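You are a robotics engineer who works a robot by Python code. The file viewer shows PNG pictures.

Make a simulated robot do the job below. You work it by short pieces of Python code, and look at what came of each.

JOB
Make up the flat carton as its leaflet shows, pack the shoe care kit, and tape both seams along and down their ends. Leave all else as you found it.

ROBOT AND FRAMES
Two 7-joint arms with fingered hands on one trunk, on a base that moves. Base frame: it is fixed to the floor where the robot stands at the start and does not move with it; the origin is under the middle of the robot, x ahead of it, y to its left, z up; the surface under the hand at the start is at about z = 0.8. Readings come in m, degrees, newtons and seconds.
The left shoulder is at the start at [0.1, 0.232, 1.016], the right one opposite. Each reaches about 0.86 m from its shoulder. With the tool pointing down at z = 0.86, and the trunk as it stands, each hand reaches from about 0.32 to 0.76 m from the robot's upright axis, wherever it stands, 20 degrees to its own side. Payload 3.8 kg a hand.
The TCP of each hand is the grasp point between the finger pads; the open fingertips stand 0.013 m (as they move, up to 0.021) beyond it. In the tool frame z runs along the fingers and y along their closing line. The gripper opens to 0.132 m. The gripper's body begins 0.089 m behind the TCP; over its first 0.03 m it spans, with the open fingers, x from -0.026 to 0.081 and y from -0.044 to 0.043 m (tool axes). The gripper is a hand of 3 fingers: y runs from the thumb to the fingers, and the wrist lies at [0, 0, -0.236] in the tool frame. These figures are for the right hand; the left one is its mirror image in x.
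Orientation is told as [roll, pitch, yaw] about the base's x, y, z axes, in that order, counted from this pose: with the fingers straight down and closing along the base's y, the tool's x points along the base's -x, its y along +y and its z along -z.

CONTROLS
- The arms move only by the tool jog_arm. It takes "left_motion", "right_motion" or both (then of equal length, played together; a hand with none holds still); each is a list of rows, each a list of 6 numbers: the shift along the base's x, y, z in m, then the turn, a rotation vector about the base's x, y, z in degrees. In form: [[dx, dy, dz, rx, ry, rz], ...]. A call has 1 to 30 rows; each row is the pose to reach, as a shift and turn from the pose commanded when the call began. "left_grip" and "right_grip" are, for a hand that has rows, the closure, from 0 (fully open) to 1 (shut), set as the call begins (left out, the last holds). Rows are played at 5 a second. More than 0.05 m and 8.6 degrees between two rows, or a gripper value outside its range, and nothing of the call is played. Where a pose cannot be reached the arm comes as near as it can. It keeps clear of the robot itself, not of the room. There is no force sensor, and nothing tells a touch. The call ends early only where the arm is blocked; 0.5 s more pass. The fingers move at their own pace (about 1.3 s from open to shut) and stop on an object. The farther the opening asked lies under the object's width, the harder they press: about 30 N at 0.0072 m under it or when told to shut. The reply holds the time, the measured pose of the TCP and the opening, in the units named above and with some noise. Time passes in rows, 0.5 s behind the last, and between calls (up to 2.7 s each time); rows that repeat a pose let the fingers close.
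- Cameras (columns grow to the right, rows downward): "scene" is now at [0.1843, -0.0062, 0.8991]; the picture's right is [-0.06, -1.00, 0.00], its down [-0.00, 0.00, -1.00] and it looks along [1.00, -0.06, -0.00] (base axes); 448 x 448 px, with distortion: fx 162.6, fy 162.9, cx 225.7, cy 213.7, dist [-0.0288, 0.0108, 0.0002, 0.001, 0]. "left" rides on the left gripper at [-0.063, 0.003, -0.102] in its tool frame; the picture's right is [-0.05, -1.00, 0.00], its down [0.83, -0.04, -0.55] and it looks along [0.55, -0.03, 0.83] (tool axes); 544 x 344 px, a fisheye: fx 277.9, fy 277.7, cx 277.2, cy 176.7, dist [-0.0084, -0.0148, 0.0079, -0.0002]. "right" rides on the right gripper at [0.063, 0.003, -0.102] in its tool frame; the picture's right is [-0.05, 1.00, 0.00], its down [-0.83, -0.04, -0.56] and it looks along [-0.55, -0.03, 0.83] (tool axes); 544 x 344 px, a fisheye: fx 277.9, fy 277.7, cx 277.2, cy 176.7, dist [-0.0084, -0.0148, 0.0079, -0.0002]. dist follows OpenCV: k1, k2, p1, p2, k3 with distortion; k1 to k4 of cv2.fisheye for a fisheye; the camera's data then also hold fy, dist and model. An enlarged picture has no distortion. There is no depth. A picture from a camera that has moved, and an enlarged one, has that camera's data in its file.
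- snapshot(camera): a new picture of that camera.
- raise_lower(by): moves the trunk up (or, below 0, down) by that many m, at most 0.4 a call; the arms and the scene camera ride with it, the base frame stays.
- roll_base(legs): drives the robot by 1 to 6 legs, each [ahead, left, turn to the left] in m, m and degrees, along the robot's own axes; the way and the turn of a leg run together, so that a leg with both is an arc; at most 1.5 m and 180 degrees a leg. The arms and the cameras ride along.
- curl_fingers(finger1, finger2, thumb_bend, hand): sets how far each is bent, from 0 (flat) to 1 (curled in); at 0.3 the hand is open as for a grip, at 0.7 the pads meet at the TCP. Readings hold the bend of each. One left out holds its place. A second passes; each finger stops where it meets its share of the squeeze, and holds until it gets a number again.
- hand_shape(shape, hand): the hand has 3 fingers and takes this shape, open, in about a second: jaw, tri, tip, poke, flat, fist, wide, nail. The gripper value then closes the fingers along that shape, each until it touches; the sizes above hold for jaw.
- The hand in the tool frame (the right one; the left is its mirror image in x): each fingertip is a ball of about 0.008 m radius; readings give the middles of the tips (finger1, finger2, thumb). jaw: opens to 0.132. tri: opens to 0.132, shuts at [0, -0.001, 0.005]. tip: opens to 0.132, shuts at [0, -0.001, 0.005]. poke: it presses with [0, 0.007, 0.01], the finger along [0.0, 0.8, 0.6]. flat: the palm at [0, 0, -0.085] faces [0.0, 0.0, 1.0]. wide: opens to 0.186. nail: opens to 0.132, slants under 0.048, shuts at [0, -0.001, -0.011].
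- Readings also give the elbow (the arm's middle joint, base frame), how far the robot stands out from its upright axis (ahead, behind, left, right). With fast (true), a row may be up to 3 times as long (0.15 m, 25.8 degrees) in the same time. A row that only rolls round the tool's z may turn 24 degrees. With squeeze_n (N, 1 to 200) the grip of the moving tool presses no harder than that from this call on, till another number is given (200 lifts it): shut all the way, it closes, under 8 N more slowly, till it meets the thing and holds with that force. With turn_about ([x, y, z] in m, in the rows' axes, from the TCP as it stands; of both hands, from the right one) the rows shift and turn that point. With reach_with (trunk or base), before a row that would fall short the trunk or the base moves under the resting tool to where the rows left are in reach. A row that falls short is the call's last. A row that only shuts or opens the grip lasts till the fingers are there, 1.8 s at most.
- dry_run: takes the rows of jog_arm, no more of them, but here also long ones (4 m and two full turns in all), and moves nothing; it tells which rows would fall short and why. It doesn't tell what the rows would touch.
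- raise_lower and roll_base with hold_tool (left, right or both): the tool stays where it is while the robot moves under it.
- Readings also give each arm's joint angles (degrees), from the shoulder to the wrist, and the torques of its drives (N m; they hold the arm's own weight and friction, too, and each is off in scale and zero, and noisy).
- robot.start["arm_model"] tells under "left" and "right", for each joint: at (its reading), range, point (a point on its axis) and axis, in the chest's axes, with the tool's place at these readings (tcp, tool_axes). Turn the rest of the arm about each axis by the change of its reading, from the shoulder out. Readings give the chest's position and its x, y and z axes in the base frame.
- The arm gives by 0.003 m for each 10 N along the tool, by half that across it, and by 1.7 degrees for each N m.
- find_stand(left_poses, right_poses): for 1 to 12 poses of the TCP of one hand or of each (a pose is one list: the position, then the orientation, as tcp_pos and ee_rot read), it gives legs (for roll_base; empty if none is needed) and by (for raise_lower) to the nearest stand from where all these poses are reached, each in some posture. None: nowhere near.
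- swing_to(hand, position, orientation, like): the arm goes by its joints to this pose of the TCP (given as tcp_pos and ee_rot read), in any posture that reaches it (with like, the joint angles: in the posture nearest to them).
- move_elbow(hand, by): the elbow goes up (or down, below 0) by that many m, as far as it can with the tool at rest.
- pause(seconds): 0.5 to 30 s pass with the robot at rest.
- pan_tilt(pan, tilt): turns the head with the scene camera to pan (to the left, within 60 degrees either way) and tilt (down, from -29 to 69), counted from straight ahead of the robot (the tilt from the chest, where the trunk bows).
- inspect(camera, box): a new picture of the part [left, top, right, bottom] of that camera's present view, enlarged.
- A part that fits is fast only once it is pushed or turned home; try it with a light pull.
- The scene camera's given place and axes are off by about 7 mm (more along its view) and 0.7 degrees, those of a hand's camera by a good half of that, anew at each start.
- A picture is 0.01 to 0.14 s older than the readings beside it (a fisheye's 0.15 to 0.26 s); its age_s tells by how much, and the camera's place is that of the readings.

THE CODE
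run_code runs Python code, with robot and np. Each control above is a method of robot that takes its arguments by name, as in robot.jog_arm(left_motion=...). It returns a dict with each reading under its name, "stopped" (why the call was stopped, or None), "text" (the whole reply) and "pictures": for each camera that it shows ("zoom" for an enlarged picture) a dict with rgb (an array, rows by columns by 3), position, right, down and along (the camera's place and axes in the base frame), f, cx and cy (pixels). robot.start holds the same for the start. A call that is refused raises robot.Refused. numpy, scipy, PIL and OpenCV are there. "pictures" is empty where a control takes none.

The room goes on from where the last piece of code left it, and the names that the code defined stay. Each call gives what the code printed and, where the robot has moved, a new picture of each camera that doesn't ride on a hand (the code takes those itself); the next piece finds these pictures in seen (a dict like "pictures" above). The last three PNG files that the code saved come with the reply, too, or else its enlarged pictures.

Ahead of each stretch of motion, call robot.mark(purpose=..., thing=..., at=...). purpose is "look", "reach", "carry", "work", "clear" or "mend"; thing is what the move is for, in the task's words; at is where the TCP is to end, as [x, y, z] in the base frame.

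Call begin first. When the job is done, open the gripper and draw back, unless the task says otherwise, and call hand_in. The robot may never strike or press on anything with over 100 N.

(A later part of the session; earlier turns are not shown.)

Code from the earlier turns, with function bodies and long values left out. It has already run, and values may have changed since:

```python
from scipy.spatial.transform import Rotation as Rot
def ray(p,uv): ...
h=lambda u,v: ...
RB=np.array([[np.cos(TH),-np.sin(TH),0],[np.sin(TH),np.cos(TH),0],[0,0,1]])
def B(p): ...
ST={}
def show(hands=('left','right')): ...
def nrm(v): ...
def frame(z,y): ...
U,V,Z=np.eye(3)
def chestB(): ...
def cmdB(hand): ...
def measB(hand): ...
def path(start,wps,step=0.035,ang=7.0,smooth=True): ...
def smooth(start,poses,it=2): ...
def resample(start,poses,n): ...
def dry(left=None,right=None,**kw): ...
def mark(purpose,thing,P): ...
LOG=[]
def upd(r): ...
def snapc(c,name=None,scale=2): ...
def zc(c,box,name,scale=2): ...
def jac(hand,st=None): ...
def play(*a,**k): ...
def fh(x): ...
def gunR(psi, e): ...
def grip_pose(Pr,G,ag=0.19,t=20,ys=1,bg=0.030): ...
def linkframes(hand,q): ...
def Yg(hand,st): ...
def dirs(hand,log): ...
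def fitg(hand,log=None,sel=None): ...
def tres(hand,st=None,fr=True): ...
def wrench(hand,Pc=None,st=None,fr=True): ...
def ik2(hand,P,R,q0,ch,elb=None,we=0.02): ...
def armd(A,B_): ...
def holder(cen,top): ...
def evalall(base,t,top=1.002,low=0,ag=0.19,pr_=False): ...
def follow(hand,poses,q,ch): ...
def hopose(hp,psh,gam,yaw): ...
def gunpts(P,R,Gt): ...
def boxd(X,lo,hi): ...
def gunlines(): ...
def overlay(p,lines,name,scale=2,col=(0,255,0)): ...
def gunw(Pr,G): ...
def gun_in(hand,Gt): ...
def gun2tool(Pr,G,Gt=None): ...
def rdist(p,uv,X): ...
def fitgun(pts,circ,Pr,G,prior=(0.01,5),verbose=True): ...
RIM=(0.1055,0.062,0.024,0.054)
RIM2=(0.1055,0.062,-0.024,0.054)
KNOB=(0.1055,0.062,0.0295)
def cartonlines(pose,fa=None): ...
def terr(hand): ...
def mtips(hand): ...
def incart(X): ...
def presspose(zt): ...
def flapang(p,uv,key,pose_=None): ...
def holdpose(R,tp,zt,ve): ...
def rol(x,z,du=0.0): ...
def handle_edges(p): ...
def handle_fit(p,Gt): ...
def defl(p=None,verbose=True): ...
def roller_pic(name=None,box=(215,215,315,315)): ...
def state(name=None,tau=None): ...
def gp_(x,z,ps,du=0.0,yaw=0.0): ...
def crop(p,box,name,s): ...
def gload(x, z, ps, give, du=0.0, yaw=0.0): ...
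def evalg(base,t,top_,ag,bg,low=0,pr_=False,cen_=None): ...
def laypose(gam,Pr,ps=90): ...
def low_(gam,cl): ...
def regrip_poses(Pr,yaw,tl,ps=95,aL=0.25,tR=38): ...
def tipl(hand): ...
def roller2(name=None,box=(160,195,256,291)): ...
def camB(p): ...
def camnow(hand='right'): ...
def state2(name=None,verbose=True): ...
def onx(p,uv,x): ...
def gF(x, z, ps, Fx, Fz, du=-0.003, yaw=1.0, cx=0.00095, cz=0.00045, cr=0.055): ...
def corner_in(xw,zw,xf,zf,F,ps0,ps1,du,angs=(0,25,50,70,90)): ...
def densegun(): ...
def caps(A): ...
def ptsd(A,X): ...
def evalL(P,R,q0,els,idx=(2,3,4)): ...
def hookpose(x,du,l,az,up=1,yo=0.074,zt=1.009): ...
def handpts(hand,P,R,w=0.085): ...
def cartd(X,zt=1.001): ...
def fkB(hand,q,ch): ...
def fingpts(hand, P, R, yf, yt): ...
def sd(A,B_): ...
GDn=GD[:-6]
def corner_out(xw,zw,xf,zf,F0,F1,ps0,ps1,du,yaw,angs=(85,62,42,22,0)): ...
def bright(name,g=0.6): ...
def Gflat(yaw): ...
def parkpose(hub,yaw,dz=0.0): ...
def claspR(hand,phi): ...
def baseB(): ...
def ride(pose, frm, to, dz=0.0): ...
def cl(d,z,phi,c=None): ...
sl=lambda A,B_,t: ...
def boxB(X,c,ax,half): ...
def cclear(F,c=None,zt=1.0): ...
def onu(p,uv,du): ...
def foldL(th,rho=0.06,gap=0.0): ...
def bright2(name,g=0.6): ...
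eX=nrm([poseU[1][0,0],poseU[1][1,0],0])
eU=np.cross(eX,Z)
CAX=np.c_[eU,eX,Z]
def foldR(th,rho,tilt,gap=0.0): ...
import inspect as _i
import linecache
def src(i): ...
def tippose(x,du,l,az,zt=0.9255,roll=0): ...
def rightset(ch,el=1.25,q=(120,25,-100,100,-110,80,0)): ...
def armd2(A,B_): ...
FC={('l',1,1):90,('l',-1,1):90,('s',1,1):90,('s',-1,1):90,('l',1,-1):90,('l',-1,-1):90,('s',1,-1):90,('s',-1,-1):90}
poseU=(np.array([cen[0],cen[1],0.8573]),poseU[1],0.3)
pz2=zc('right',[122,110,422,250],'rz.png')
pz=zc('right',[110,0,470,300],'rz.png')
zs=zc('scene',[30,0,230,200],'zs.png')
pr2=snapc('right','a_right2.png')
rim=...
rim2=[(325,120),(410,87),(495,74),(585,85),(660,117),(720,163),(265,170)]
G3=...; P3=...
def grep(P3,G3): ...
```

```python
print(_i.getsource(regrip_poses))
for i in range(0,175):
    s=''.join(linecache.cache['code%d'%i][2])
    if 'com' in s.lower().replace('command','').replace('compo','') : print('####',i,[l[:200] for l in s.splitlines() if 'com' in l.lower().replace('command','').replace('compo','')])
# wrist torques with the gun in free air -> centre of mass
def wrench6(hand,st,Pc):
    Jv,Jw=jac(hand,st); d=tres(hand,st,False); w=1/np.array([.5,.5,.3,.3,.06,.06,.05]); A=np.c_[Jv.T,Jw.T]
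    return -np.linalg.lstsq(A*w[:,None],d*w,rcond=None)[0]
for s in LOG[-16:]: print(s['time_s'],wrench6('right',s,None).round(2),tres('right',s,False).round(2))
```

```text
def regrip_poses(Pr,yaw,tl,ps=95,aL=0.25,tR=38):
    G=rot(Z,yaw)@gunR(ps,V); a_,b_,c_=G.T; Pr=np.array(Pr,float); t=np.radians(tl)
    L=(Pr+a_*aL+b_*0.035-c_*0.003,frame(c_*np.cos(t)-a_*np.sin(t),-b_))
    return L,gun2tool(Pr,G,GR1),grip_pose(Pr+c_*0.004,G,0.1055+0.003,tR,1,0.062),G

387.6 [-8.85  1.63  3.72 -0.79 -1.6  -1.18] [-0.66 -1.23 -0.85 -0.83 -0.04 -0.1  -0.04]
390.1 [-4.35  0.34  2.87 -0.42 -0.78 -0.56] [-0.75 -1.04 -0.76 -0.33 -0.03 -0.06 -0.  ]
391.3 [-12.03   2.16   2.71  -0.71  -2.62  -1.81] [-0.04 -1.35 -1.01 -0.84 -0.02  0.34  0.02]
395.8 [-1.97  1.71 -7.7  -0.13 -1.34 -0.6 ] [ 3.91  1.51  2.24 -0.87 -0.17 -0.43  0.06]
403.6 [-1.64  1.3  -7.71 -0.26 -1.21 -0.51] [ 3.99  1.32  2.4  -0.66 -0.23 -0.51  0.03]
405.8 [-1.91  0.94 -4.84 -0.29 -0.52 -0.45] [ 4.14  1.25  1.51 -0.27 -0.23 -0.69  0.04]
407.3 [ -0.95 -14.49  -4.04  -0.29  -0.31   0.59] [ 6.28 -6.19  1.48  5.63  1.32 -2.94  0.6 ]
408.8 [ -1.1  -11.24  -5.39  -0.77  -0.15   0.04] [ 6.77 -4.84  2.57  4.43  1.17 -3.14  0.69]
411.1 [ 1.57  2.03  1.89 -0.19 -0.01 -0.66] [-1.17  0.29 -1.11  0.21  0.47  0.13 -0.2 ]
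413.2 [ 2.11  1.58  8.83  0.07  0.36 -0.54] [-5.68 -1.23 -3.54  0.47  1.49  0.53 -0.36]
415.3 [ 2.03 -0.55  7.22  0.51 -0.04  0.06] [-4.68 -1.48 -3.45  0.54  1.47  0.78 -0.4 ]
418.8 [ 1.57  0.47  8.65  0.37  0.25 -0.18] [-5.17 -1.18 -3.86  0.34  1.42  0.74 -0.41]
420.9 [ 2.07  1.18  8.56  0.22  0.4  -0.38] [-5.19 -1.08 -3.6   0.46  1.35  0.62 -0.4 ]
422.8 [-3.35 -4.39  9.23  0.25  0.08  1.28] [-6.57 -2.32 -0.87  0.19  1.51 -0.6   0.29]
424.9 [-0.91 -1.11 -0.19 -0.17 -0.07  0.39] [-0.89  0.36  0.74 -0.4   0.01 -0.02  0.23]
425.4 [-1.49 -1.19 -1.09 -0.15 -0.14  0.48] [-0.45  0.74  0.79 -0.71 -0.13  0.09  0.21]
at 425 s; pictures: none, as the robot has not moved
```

```python
Pm,Rm=measB('right'); GR=(Rm.T@(P3-Pm),Rm.T@G3); GR0=GR; ER=np.array([0.0005,0,-0.001])
PSI=68.0; XR=0.100
Pc_,Rc_=cmdB('right')
Rup=[(Pc_+Z*0.004,Rc_)]
tgs=[gp_(XR,0.9305,p_,du=-0.004*(1-i/3) if i<3 else 0) for i,p_ in enumerate(np.linspace(13.6,PSI,9)[1:])]
Rup+=tgs[:-1]+[gp_(XR,0.928,PSI),gp_(XR,0.9255,PSI)]
for a_,b_ in zip([cmdB('right')]+Rup,Rup): print(round(np.linalg.norm(a_[0]-b_[0]),3),round(np.degrees(Rot.from_matrix(b_[1]@a_[1].T).magnitude()),1),end=' | ')
GU=(rol(XR,0.9255),gunR(PSI,eX)); PRu,RRu=Rup[-1]
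RNOW=np.r_[fingpts('right',PRu,RRu,0.058,0.058),np.c_[GU[0]+GDn@GU[1].T,np.full(len(GDn),0.002)]]
RH=fingpts('right',PRu,RRu,0.07,0.07)
ch=chestB(); sR=ik2('right',PRu,RRu,[110,45,-65,110,-135,85,-20],ch,elb=1.14,we=0.01); print(sR['q'],sR['A']['wr'],sR['A']['el'])
def handlepose(G_,aL=0.268,l=80):
    z=nrm(-np.sin(np.radians(l))*nrm(np.cross(G_[1][:,2],Z))*np.sign(np.cross(G_[1][:,2],Z)@eX)-np.cos(np.radians(l))*Z); R=frame(z,G_[1][:,2])
    return G_[0]+G_[1]@np.array([aL,0.035,0])-R[:,2]*0.003,R
for l in(70,85,100):
    HP=handlepose(GU,0.268,l); s=ik2('left',*HP,[80,50,-50,70,110,-60,-130],ch,elb=1.05,we=0.005)
    print(l,HP[0].round(3),HP[1][:,2].round(2),s['q'],s['ep'],s['A']['el'].round(2),'hand',round(sd(fingpts('left',*HP,0.04,0.04),RH),3),'arm',round(armd2(s['A'],sR['A']),3))
```

```text
0.004 0.0 | 0.013 7.6 | 0.013 6.8 | 0.013 6.8 | 0.013 6.8 | 0.012 6.8 | 0.012 6.8 | 0.012 6.8 | 0.013 6.8 | 0.003 0.0 | [ 121.   40.  -81.  107. -141.   83.    0.] [-0.07632698 -0.04492018  1.14702071] [-0.14117621 -0.33565148  1.17381464]
70 [0.134 0.034 1.188] [ 0.03 -0.94 -0.34] [  90.   56.  -13.   77.  114.  -80. -127.] 0.0 [-0.07  0.36  1.07] hand 0.062 arm 0.15
85 [0.134 0.034 1.187] [ 0.03 -1.   -0.09] [  79.   49.   -1.   81.  115.  -74. -130.] 0.0 [-0.08  0.35  1.01] hand 0.06 arm 0.14
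100 [0.134 0.034 1.187] [ 0.03 -0.98  0.17] [  72.   38.   10.   84.  115.  -70. -135.] 0.0 [-0.09  0.32  0.95] hand 0.057 arm 0.127
at 425 s; pictures: none, as the robot has not moved
```

```python
HP=handlepose(GU,0.268,85); hpre=(HP[0]-HP[1][:,2]*0.05,HP[1])
PL,RL=cmdB('left'); Pl1=measB('left')[0]+Z*0.014-eU*0.004
L1=[(PL,RL)]*6+resample((PL,RL),[(Pl1,RL)],4)
L2=path((Pl1,RL),[(Pl1+eX*0.10-eU*0.014+Z*0.002,RL,0.04),(rol(0.165,0.962,-0.075),sl(RL,HP[1],0.12),0.042),(rol(0.245,1.07,-0.05),sl(RL,HP[1],0.6),0.042),(rol(0.245,1.165,-0.008),sl(RL,HP[1],0.95),0.042),(hpre[0],HP[1],0.03)],ang=8.3); L2=smooth((Pl1,RL),L2,1)
print(len(L1),len(Rup),len(L2))
print([float(round(sd(fingpts('left',P,R,0.035,0.035),RNOW),3)) for P,R in L2]); print([float(round(cclear(fingpts('left',P,R,0.013,0.013),zt=0.915),3)) for P,R in L2])
r=dry(left=L1+L2+[HP],right=Rup+[Rup[-1]]*(len(L2)+1))
```

```text
10 10 16
[0.054, 0.041, 0.025, 0.017, 0.026, 0.049, 0.058, 0.047, 0.035, 0.044, 0.062, 0.074, 0.066, 0.052, 0.038, 0.023]
[0.012, 0.012, 0.014, 0.016, 0.02, 0.023, 0.039, 0.07, 0.105, 0.139, 0.171, 0.2, 0.227, 0.251, 0.264, 0.272]
every row is in reach
left fingertips at the last pose, as now bent (base frame): [[0.445, 0.232, 1.175], [0.445, 0.23, 1.199], [0.471, 0.236, 1.187]]
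right fingertips at the last pose, as now bent (base frame): [[0.481, 0.093, 1.041], [0.47, 0.098, 1.019], [0.462, 0.204, 1.025]]
at 425 s; pictures: scene
```

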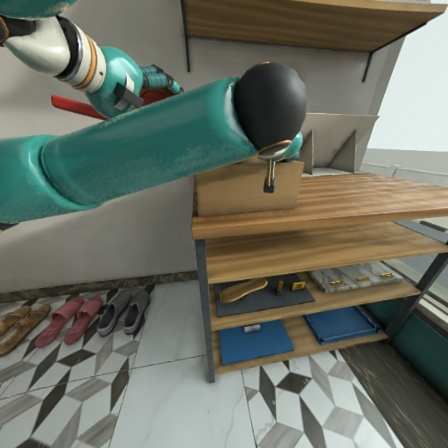

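```python
mark('mend','tape gun, new grip',Rup[-1][0])
r=play(left=L1,right=Rup)
print(ST['right_fingertips'],wrench('right')[0],incart(mtips('left')).round(4))
pz=zc('right',[110,0,470,300],'rz.png'); bright('rz.png',0.75); overlay(pz,gunw(*gun_in('right',GR)),'rz2.png'); pl_=snapc('left','a_left.png'); overlay(pl_,gunw(*gun_in('right',GR)),'a_left.png')
```

```text
t 427.9 stopped: None | base uv [-0.482  0.004] hd -9.7 chest [-0.449  0.002  1.1  ]
  left P [ 0.0841 -0.2034  0.9483] z [ 0.86 -0.45 -0.23] y [-0.47 -0.88  0.  ] w 0.01 bend [0.67, 0.67, 0.67] q [79.4, 21.2, -58.5, 106.3, -11.6, -77.1, -21.0] elb [-0.09  0.2   0.93] ('err', array([0.0008, 0.    , 0.0013]))
  right P [ 0.13   -0.0537  1.0297] z [ 0.87 -0.03 -0.49] y [-0.01 -1.    0.04] w 0.0939 bend [0.38, 0.42, 0.42] q [122.3, 40.9, -82.7, 107.6, -140.3, 81.4, 1.8] elb [-0.14 -0.34  1.18] ('err', array([ 0.0007, -0.0018, -0.0009]))
[[0.0115, 0.062, 0.0041], [-0.0116, 0.0546, 0.0046], [-0.0001, -0.0523, 0.0052]] [ 1.1  0.6 -1.5] [[-0.0614 -0.0777  0.9357]
 [-0.0559 -0.0797  0.9591]
 [-0.0467 -0.0546  0.9474]]
at 428 s; pictures: scene, rz.png, rz2.png, a_left.png
```

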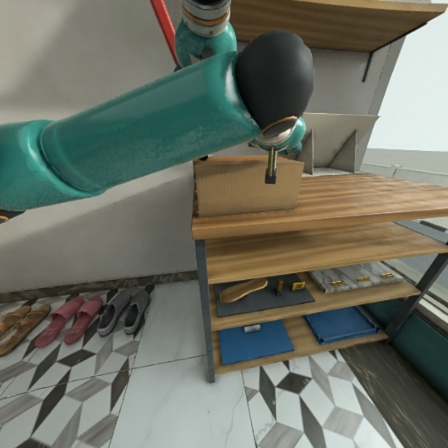

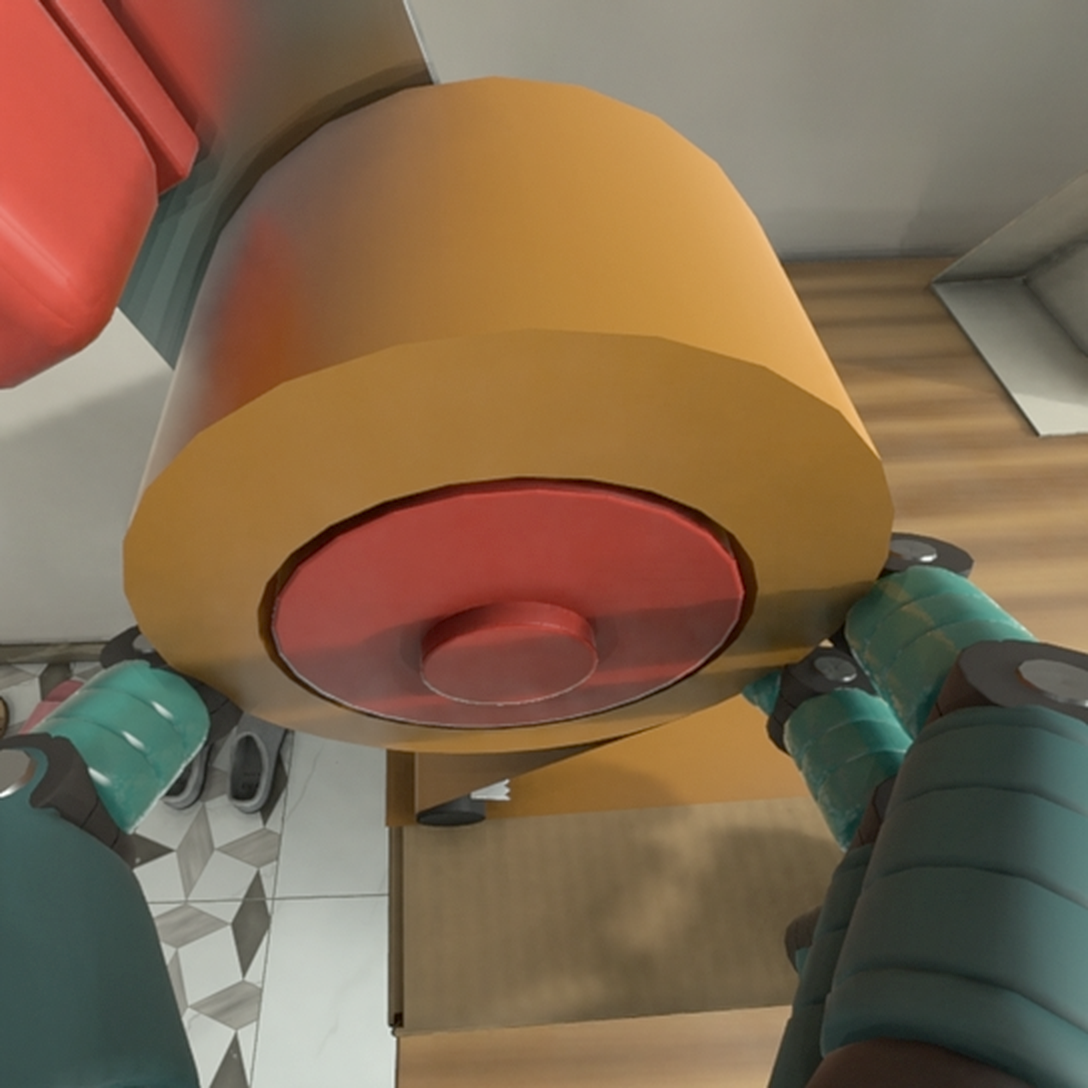

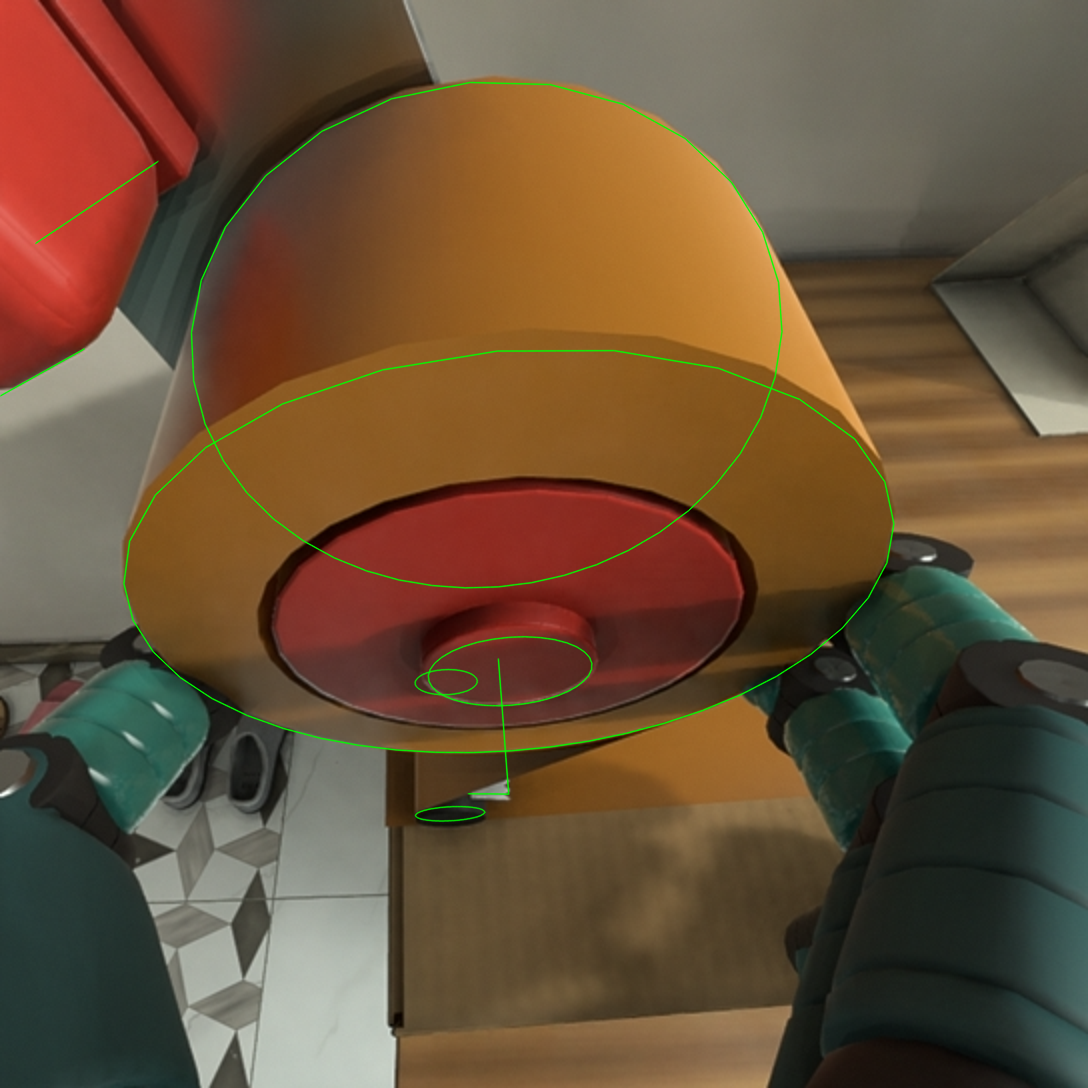

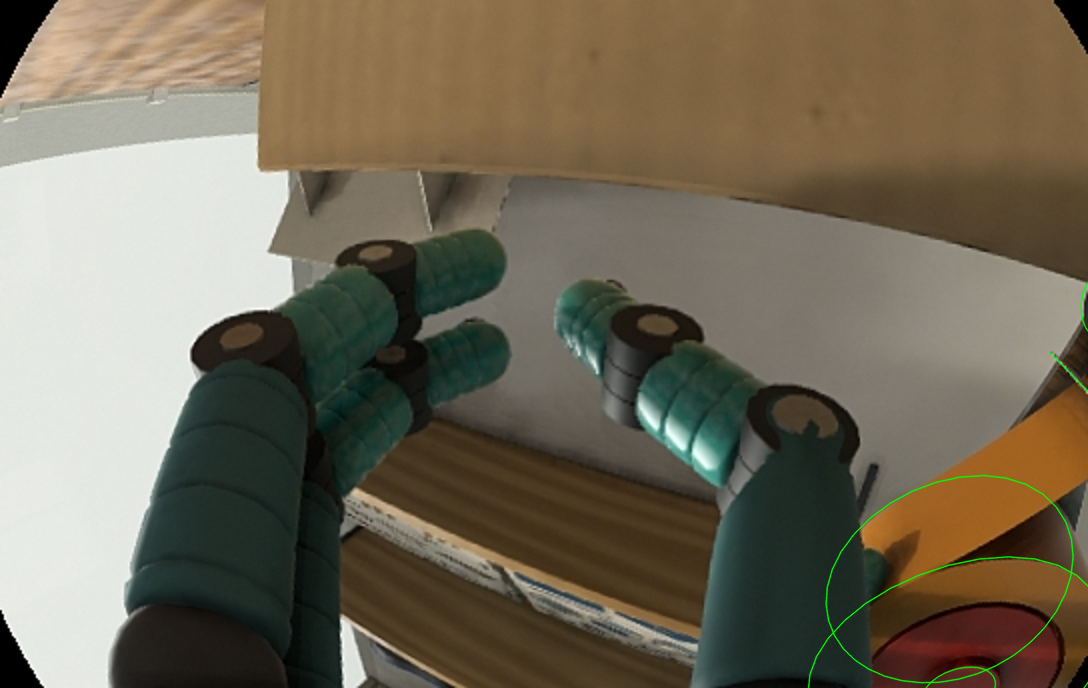

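```python
mark('mend','tape gun handle',HP[0])
r=play(left=L2[:8],quiet=True)
r=play(left=L2[8:],lg=0.66)
print(ST['left_fingertips'],ST['right_fingertips'],wrench('right')[0],wrench('left')[0])
pl_=snapc('left','a_left.png'); overlay(pl_,gunw(*gun_in('right',GR)),'a_left.png')
zs=zc('scene',[70,0,270,200],'zs.png'); overlay(zs,gunw(*gun_in('right',GR)),'zs.png')
```

```text
t 432.0 stopped: None | base uv [-0.482  0.004] hd -9.7 chest [-0.452  0.002  1.102]
  left P [0.1346 0.0841 1.1903] z [ 0.02 -1.   -0.09] y [-1.   -0.02 -0.  ] w 0.063 bend [0.51, 0.51, 0.51] q [95.5, 80.7, -53.9, 79.4, -10.5, 59.1, 18.1] elb [-0.14  0.45  1.14] ('err', array([ 0.0021,  0.0003, -0.0014]))
[[-0.0124, 0.0396, 0.0051], [0.0119, 0.0386, 0.0053], [0.0, -0.041, 0.0045]] [[0.0115, 0.062, 0.0041], [-0.0116, 0.0546, 0.0046], [-0.0001, -0.0523, 0.0052]] [0.5 0.  0.5] [0.5 0.2 0.3]
at 432 s; pictures: scene, a_left.png, zs.png
```

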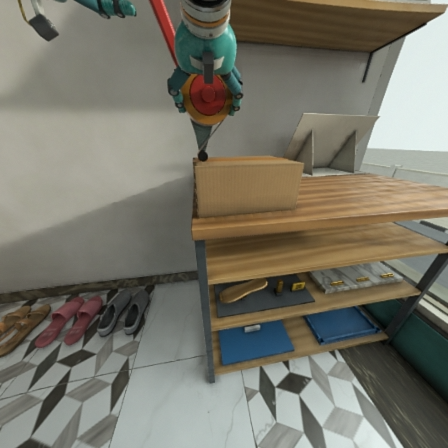

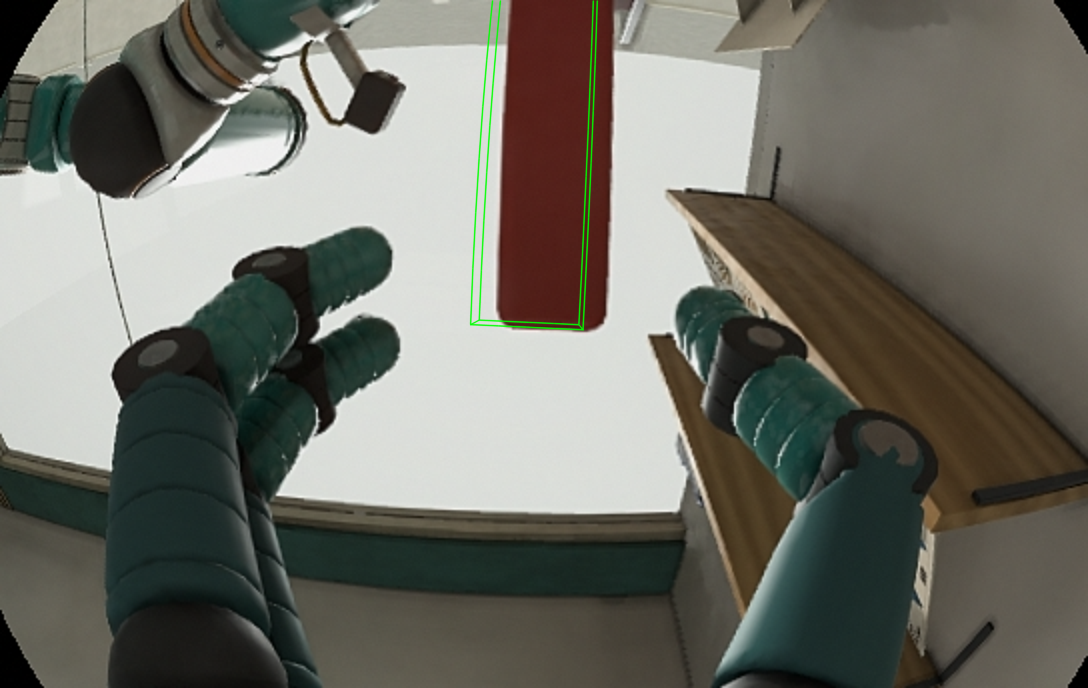

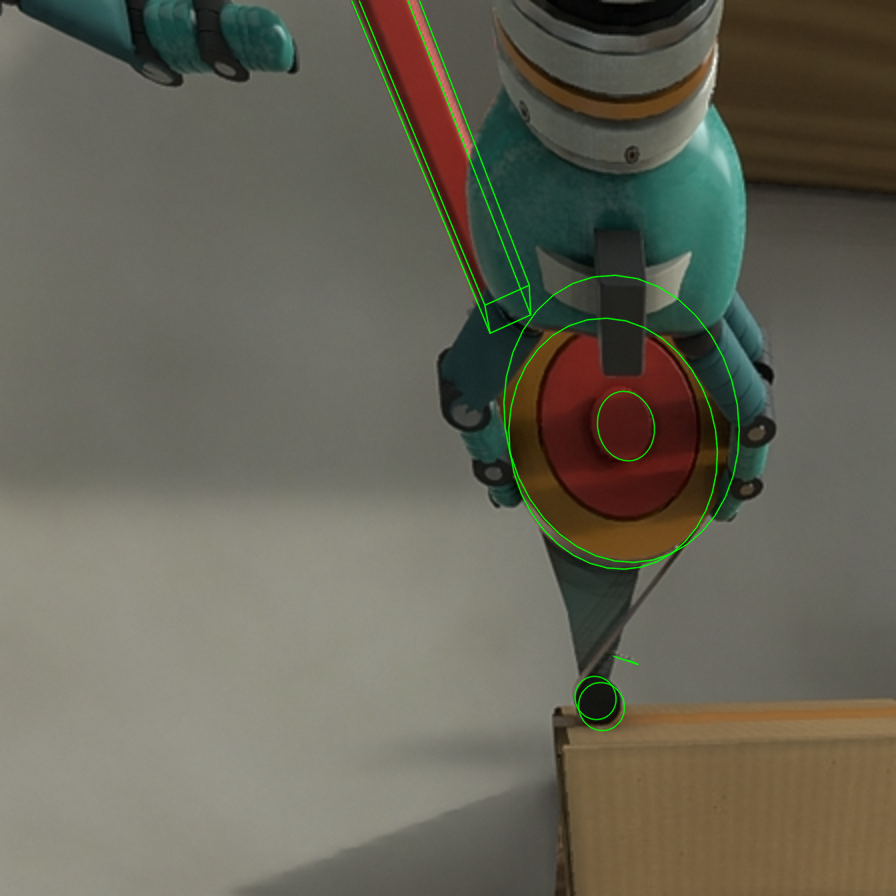

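```python
rim=[(123,555),(141,500),(196,437),(283,382),(400,345),(530,329),(660,337),(770,366),(840,412),(880,460),(893,520),(885,570),(850,612),(785,662),(690,715),(590,743),(480,753),(380,749),(290,733),(215,695),(155,650),(128,605)]
rim2=[(325,123),(405,90),(495,76),(585,86),(660,118),(718,163),(265,172)]
Pr,G=gun_in('right',GR)
P3,G3=fitgun([(pz,(509,664),KNOB)],[(pz,rim,RIM),(pz,rim2,RIM2),(pz,[(416,815),(450,825),(485,815)],(0,0,0.025,0.012))],Pr,G,prior=(0.01,5))
grep(P3,G3); overlay(pl_,gunw(P3,G3),'a_left.png')
# handle as the left camera sees it
oc=(B(pl_['position'])-P3)@G3; cs=[]
for uv in[(498,300),(607,300),(505,100),(612,100)]:
    d=(RB.T@ray(pl_,h(*uv))[0])@G3; X=oc+d*(0.029-oc[1])/d[1]; cs.append(X); print(X.round(4))
```

```text
roller [ 0.1347 -0.0388  0.926 ] shift [-0.0012 -0.      0.0008] rot [-0.   1.1  0.1] res [2.1 0.  0.1 0.1 0.  0.1 0.2 0.2 0.  0.1 0.  0.  0.4 0.  0.5 0.3 0.5 0.2
 0.3 0.6 0.2 0.1 0.1 0.1 0.1 0.  0.1 0.  0.2 0.  0.3 0.1 0.2]
roller [[-0.0014  0.0983  0.926 ]] psi 68.0 c [-1.    -0.001  0.019] hub [[9.000e-04 8.030e-02 1.047e+00]]
tips [[0.0767, 0.1137, 0.001], [0.06, 0.0994, 0.0113], [0.1053, 0.0024, 0.0007]]
r [0.0592 0.0589 0.0596] ang [119.2 140.6 -90.2]
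hub in tool [ 0.0193  0.0036 -0.0018]
[[ 0.82   0.317 -0.478]
 [-0.338  0.94   0.043]
 [-0.463 -0.126 -0.878]]
[0.2878 0.029  0.0128]
[ 0.2867  0.029  -0.0199]
[0.2253 0.029  0.0131]
[ 0.2241  0.029  -0.0199]
at 432 s; pictures: a_left.png
```

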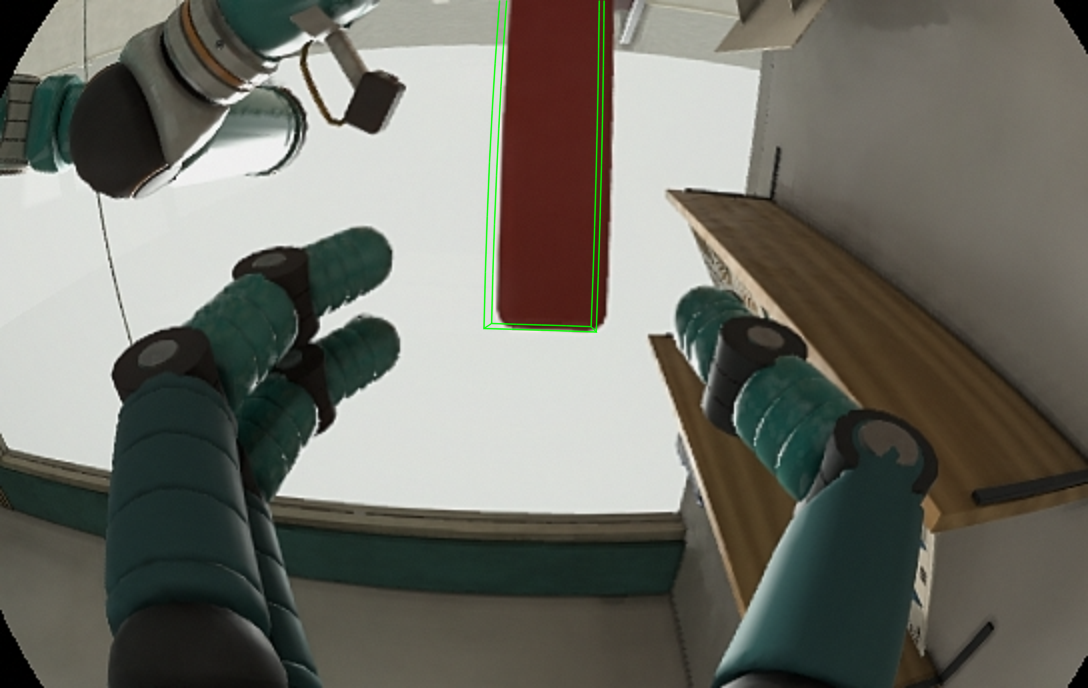

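```python
HP=handlepose((P3-G3[:,2]*0.0035,G3),0.266,102)
eL=terr('left'); print(eL)
Lp=resample(cmdB('left'),[(HP[0]-eL*0.7,HP[1])],3)
print(sd(fingpts('left',*HP,0.04,0.04),fingpts('right',*measB('right'),0.07,0.07)))
mark('mend','tape gun handle',HP[0])
r=play(left=Lp)
print('tips in gun frame',((mtips('left')-P3)@G3).round(4),wrench('left')[0])
pl_=snapc('left','a_left.png'); overlay(pl_,gunw(P3,G3),'a_left.png'); zs=zc('scene',[90,0,210,120],'zs.png')
```

```text
[ 0.00207136  0.00034238 -0.00141576]
0.0590818777502574
t 433.1 stopped: None | base uv [-0.482  0.004] hd -9.7 chest [-0.452  0.002  1.102]
  left P [0.1393 0.0324 1.185 ] z [ 0.03 -0.98  0.21] y [-1.   -0.03  0.02] w 0.063 bend [0.51, 0.51, 0.51] q [84.2, 71.1, -44.9, 83.4, 1.0, 47.8, 4.8] elb [-0.11  0.43  1.08] ('err', array([-0.0001,  0.0011, -0.001 ]))
tips in gun frame [[ 0.2538  0.0339  0.0377]
 [ 0.2777  0.0384  0.0367]
 [ 0.266   0.0358 -0.0429]] [0.6 1.2 0.1]
at 433 s; pictures: scene, a_left.png, zs.png
```

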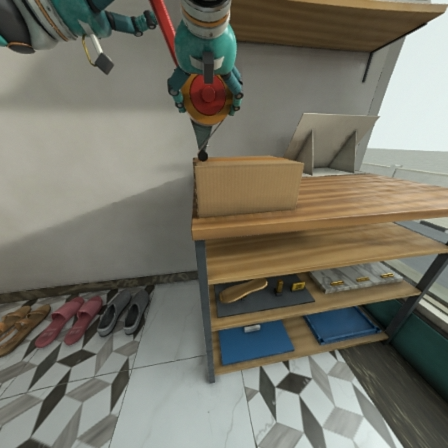

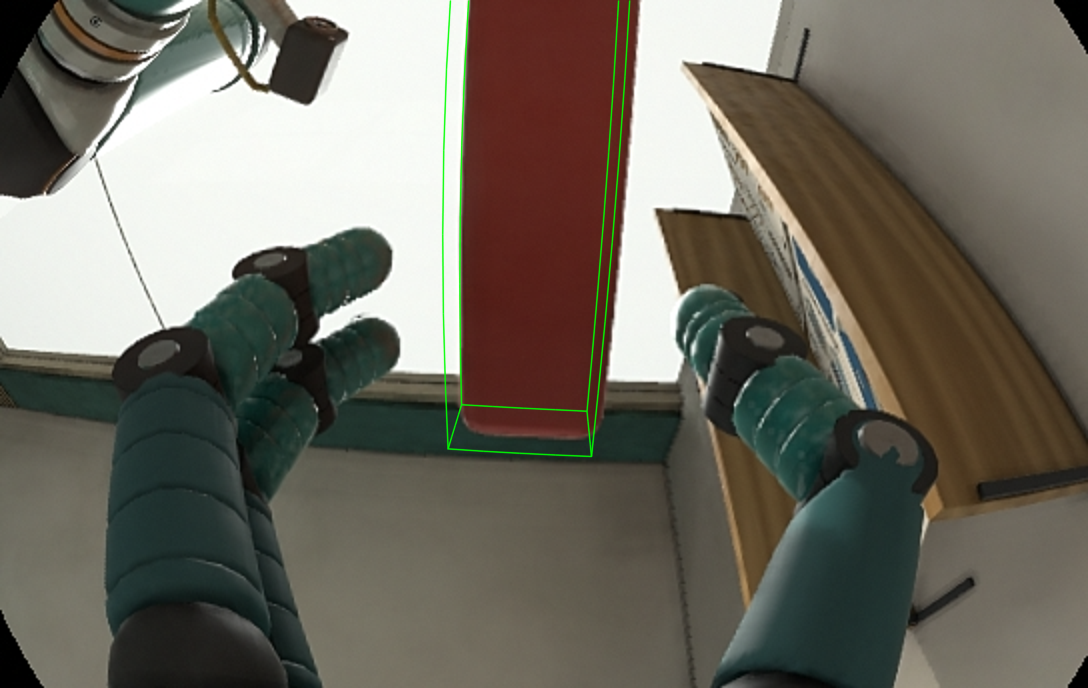

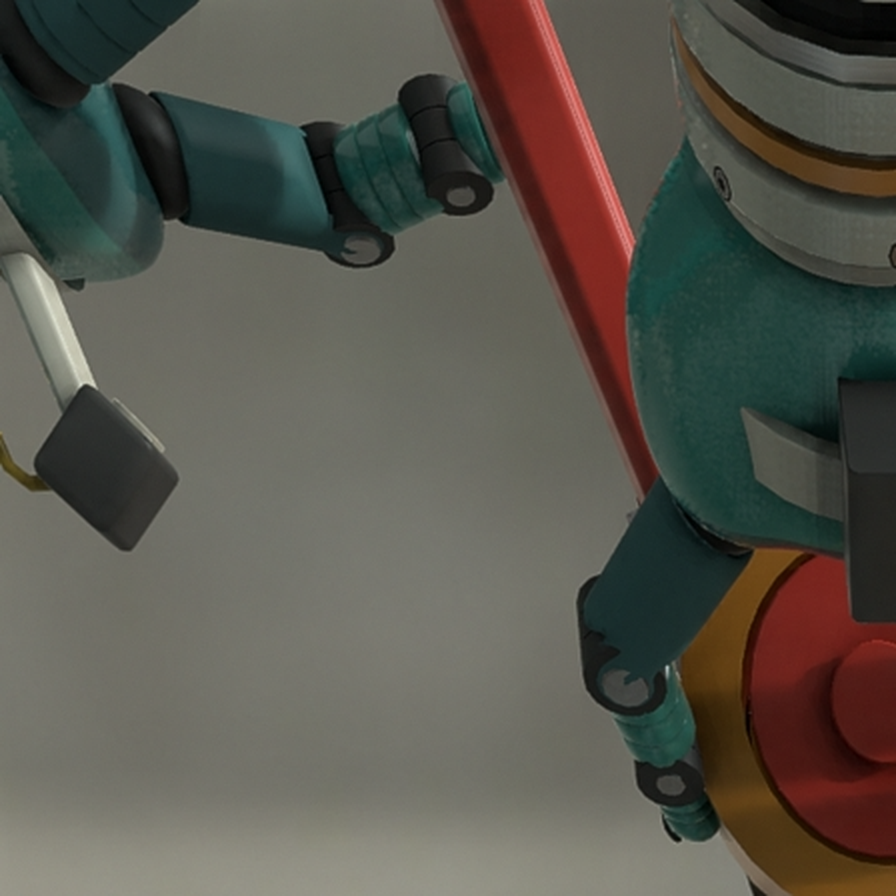

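```python
PL,RL=cmdB('left'); P1=PL+RL[:,2]*0.0025
mark('mend','tape gun handle',P1)
r=play(left=[(P1,RL)]*3,lg=1.0,squeeze_n=200,quiet=True)
r=play(left=[(P1,RL)],lg=1.0)
print(ST['left_fingertips'],'tips in gun frame',((mtips('left')-P3)@G3).round(4),wrench('left')[0],wrench('right')[0])
pl_=snapc('left','a_left.png'); zs=zc('scene',[90,0,290,200],'zs.png'); overlay(zs,gunw(P3,G3),'zs.png')
```

```text
t 435.5 stopped: None | base uv [-0.482  0.004] hd -9.7 chest [-0.452  0.002  1.102]
  left P [0.139  0.0297 1.1854] z [ 0.03 -0.98  0.2 ] y [-1.   -0.03  0.02] w 0.029 bend [0.62, 0.62, 0.61] q [84.5, 70.9, -45.1, 83.4, 0.8, 47.6, 5.0] elb [-0.11  0.43  1.08] ('err', array([-0.0006,  0.0008, -0.0011]))
[[-0.0127, 0.0216, 0.0046], [0.0122, 0.0215, 0.0048], [0.0001, -0.0215, 0.0036]] tips in gun frame [[ 0.2529  0.036   0.0201]
 [ 0.2774  0.0407  0.02  ]
 [ 0.2657  0.0375 -0.023 ]] [ 1.5 -1.1 -0.5] [-1.3  0.8  0.4]
at 436 s; pictures: scene, a_left.png, zs.png
```

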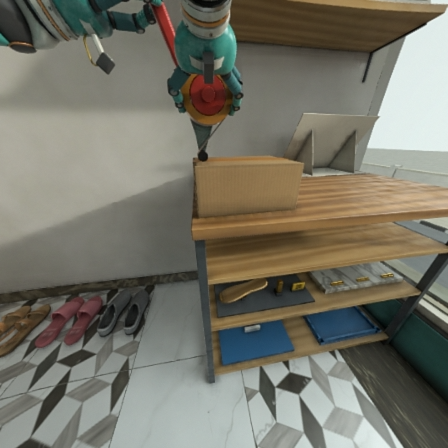

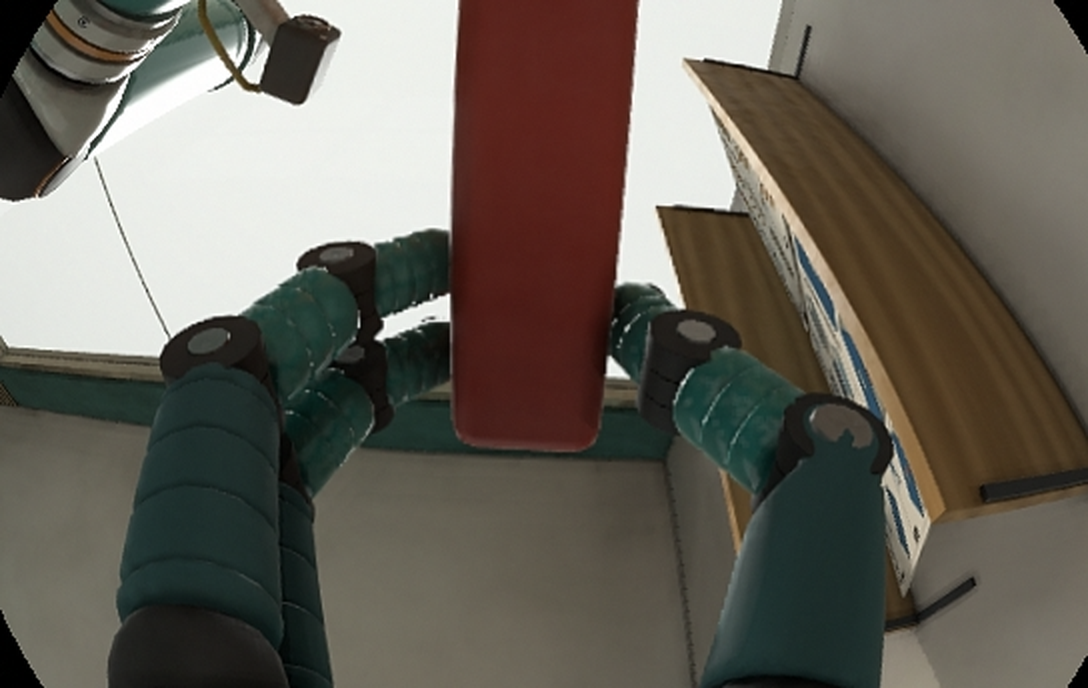

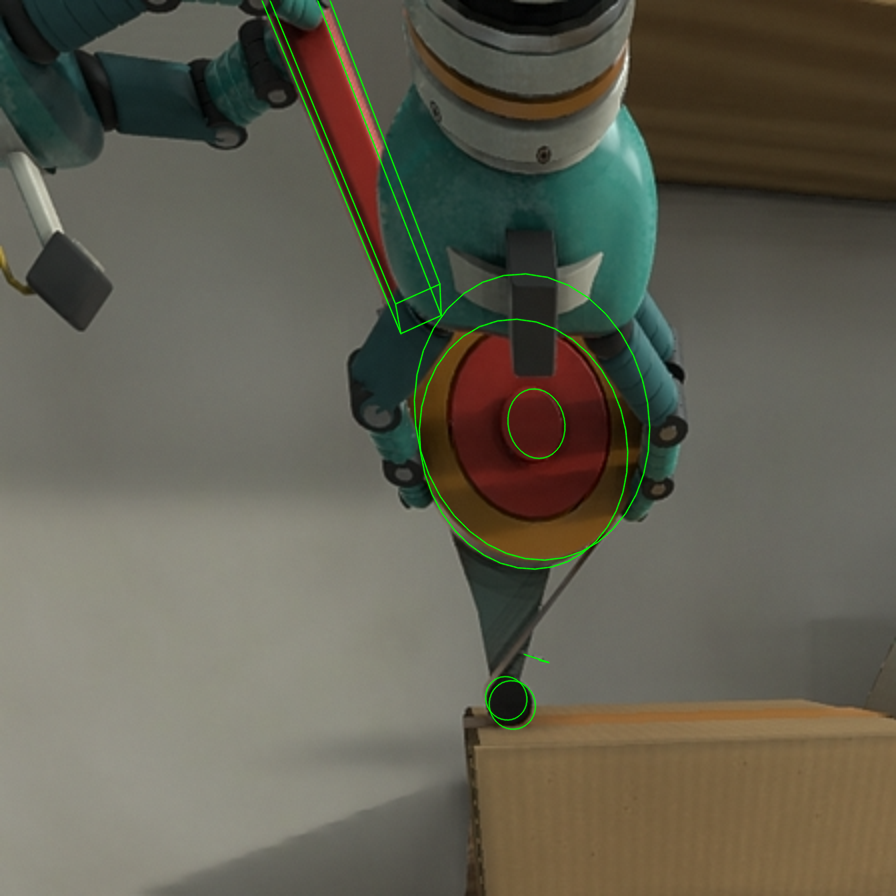

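```python
hub=P3+G3@np.array([0.1055,0.062,0]); dl=18.0
cd,sd_=np.cos(np.radians(dl)),np.sin(np.radians(dl)); Gd=G3@np.array([[cd,-sd_,0],[sd_,cd,0],[0,0,1]])
NG=grip_pose(hub-Gd@np.array([0.1055,0.062,0])+G3[:,2]*0.004,Gd,0.1105,33,1,0.0615)
PR,RR=cmdB('right'); eR=terr('right'); print(eR,NG[0]-measB('right')[0],np.degrees(Rot.from_matrix(NG[1]@RR.T).as_rotvec()))
print(sd(fingpts('left',*measB('left'),0.022,0.022),fingpts('right',*NG,0.074,0.074)))
mark('mend','tape gun, new grip',NG[0])
r=play(right=[(PR,RR)],rg=0.02,quiet=True); print(ST['right_gripper_width'])
r=play(right=resample((PR,RR),[(NG[0]-eR*0.7,NG[1])],2))
print(wrench('left')[0],wrench('right')[0])
pz=zc('right',[122,110,422,250],'rz.png'); bright('rz.png',0.75); overlay(pz,gunw(P3,G3),'rz2.png'); zs=zc('scene',[90,0,290,200],'zs.png'); overlay(zs,gunw(P3,G3),'zs.png'); grep(P3,G3)
```

```text
[ 0.00022615 -0.00129024 -0.00176786] [ 0.00407649 -0.00268571  0.02321882] [-1.78362105  4.51101038  2.24777401]
0.053442457151972336
0.1295
t 438.4 stopped: None | base uv [-0.482  0.004] hd -9.7 chest [-0.452  0.002  1.102]
  right P [ 0.1335 -0.056   1.053 ] z [ 0.83 -0.01 -0.56] y [ 0.03 -1.    0.07] w 0.1295 bend [0.31, 0.31, 0.31] q [124.7, 42.6, -80.4, 104.2, -131.5, 78.7, -7.0] elb [-0.15 -0.34  1.2 ] ('err', array([ 0.0001, -0.001 , -0.0003]))
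[ 1.  -0.  -0.5] [1.4 0.1 0.1]
roller [[-0.0014  0.0983  0.926 ]] psi 68.0 c [-1.    -0.001  0.019] hub [[9.000e-04 8.030e-02 1.047e+00]]
tips [[0.0965, 0.1354, -0.0062], [0.0762, 0.129, 0.0061], [0.1323, -0.0075, 0.0009]]
r [0.074  0.0732 0.0745] ang [ 97.  113.6 -68.9]
hub in tool [-0.0028  0.0004  0.0067]
[[ 0.799  0.26  -0.542]
 [-0.31   0.951 -0.002]
 [-0.515 -0.17  -0.84 ]]
at 438 s; pictures: scene, rz.png, rz2.png, zs.png
```

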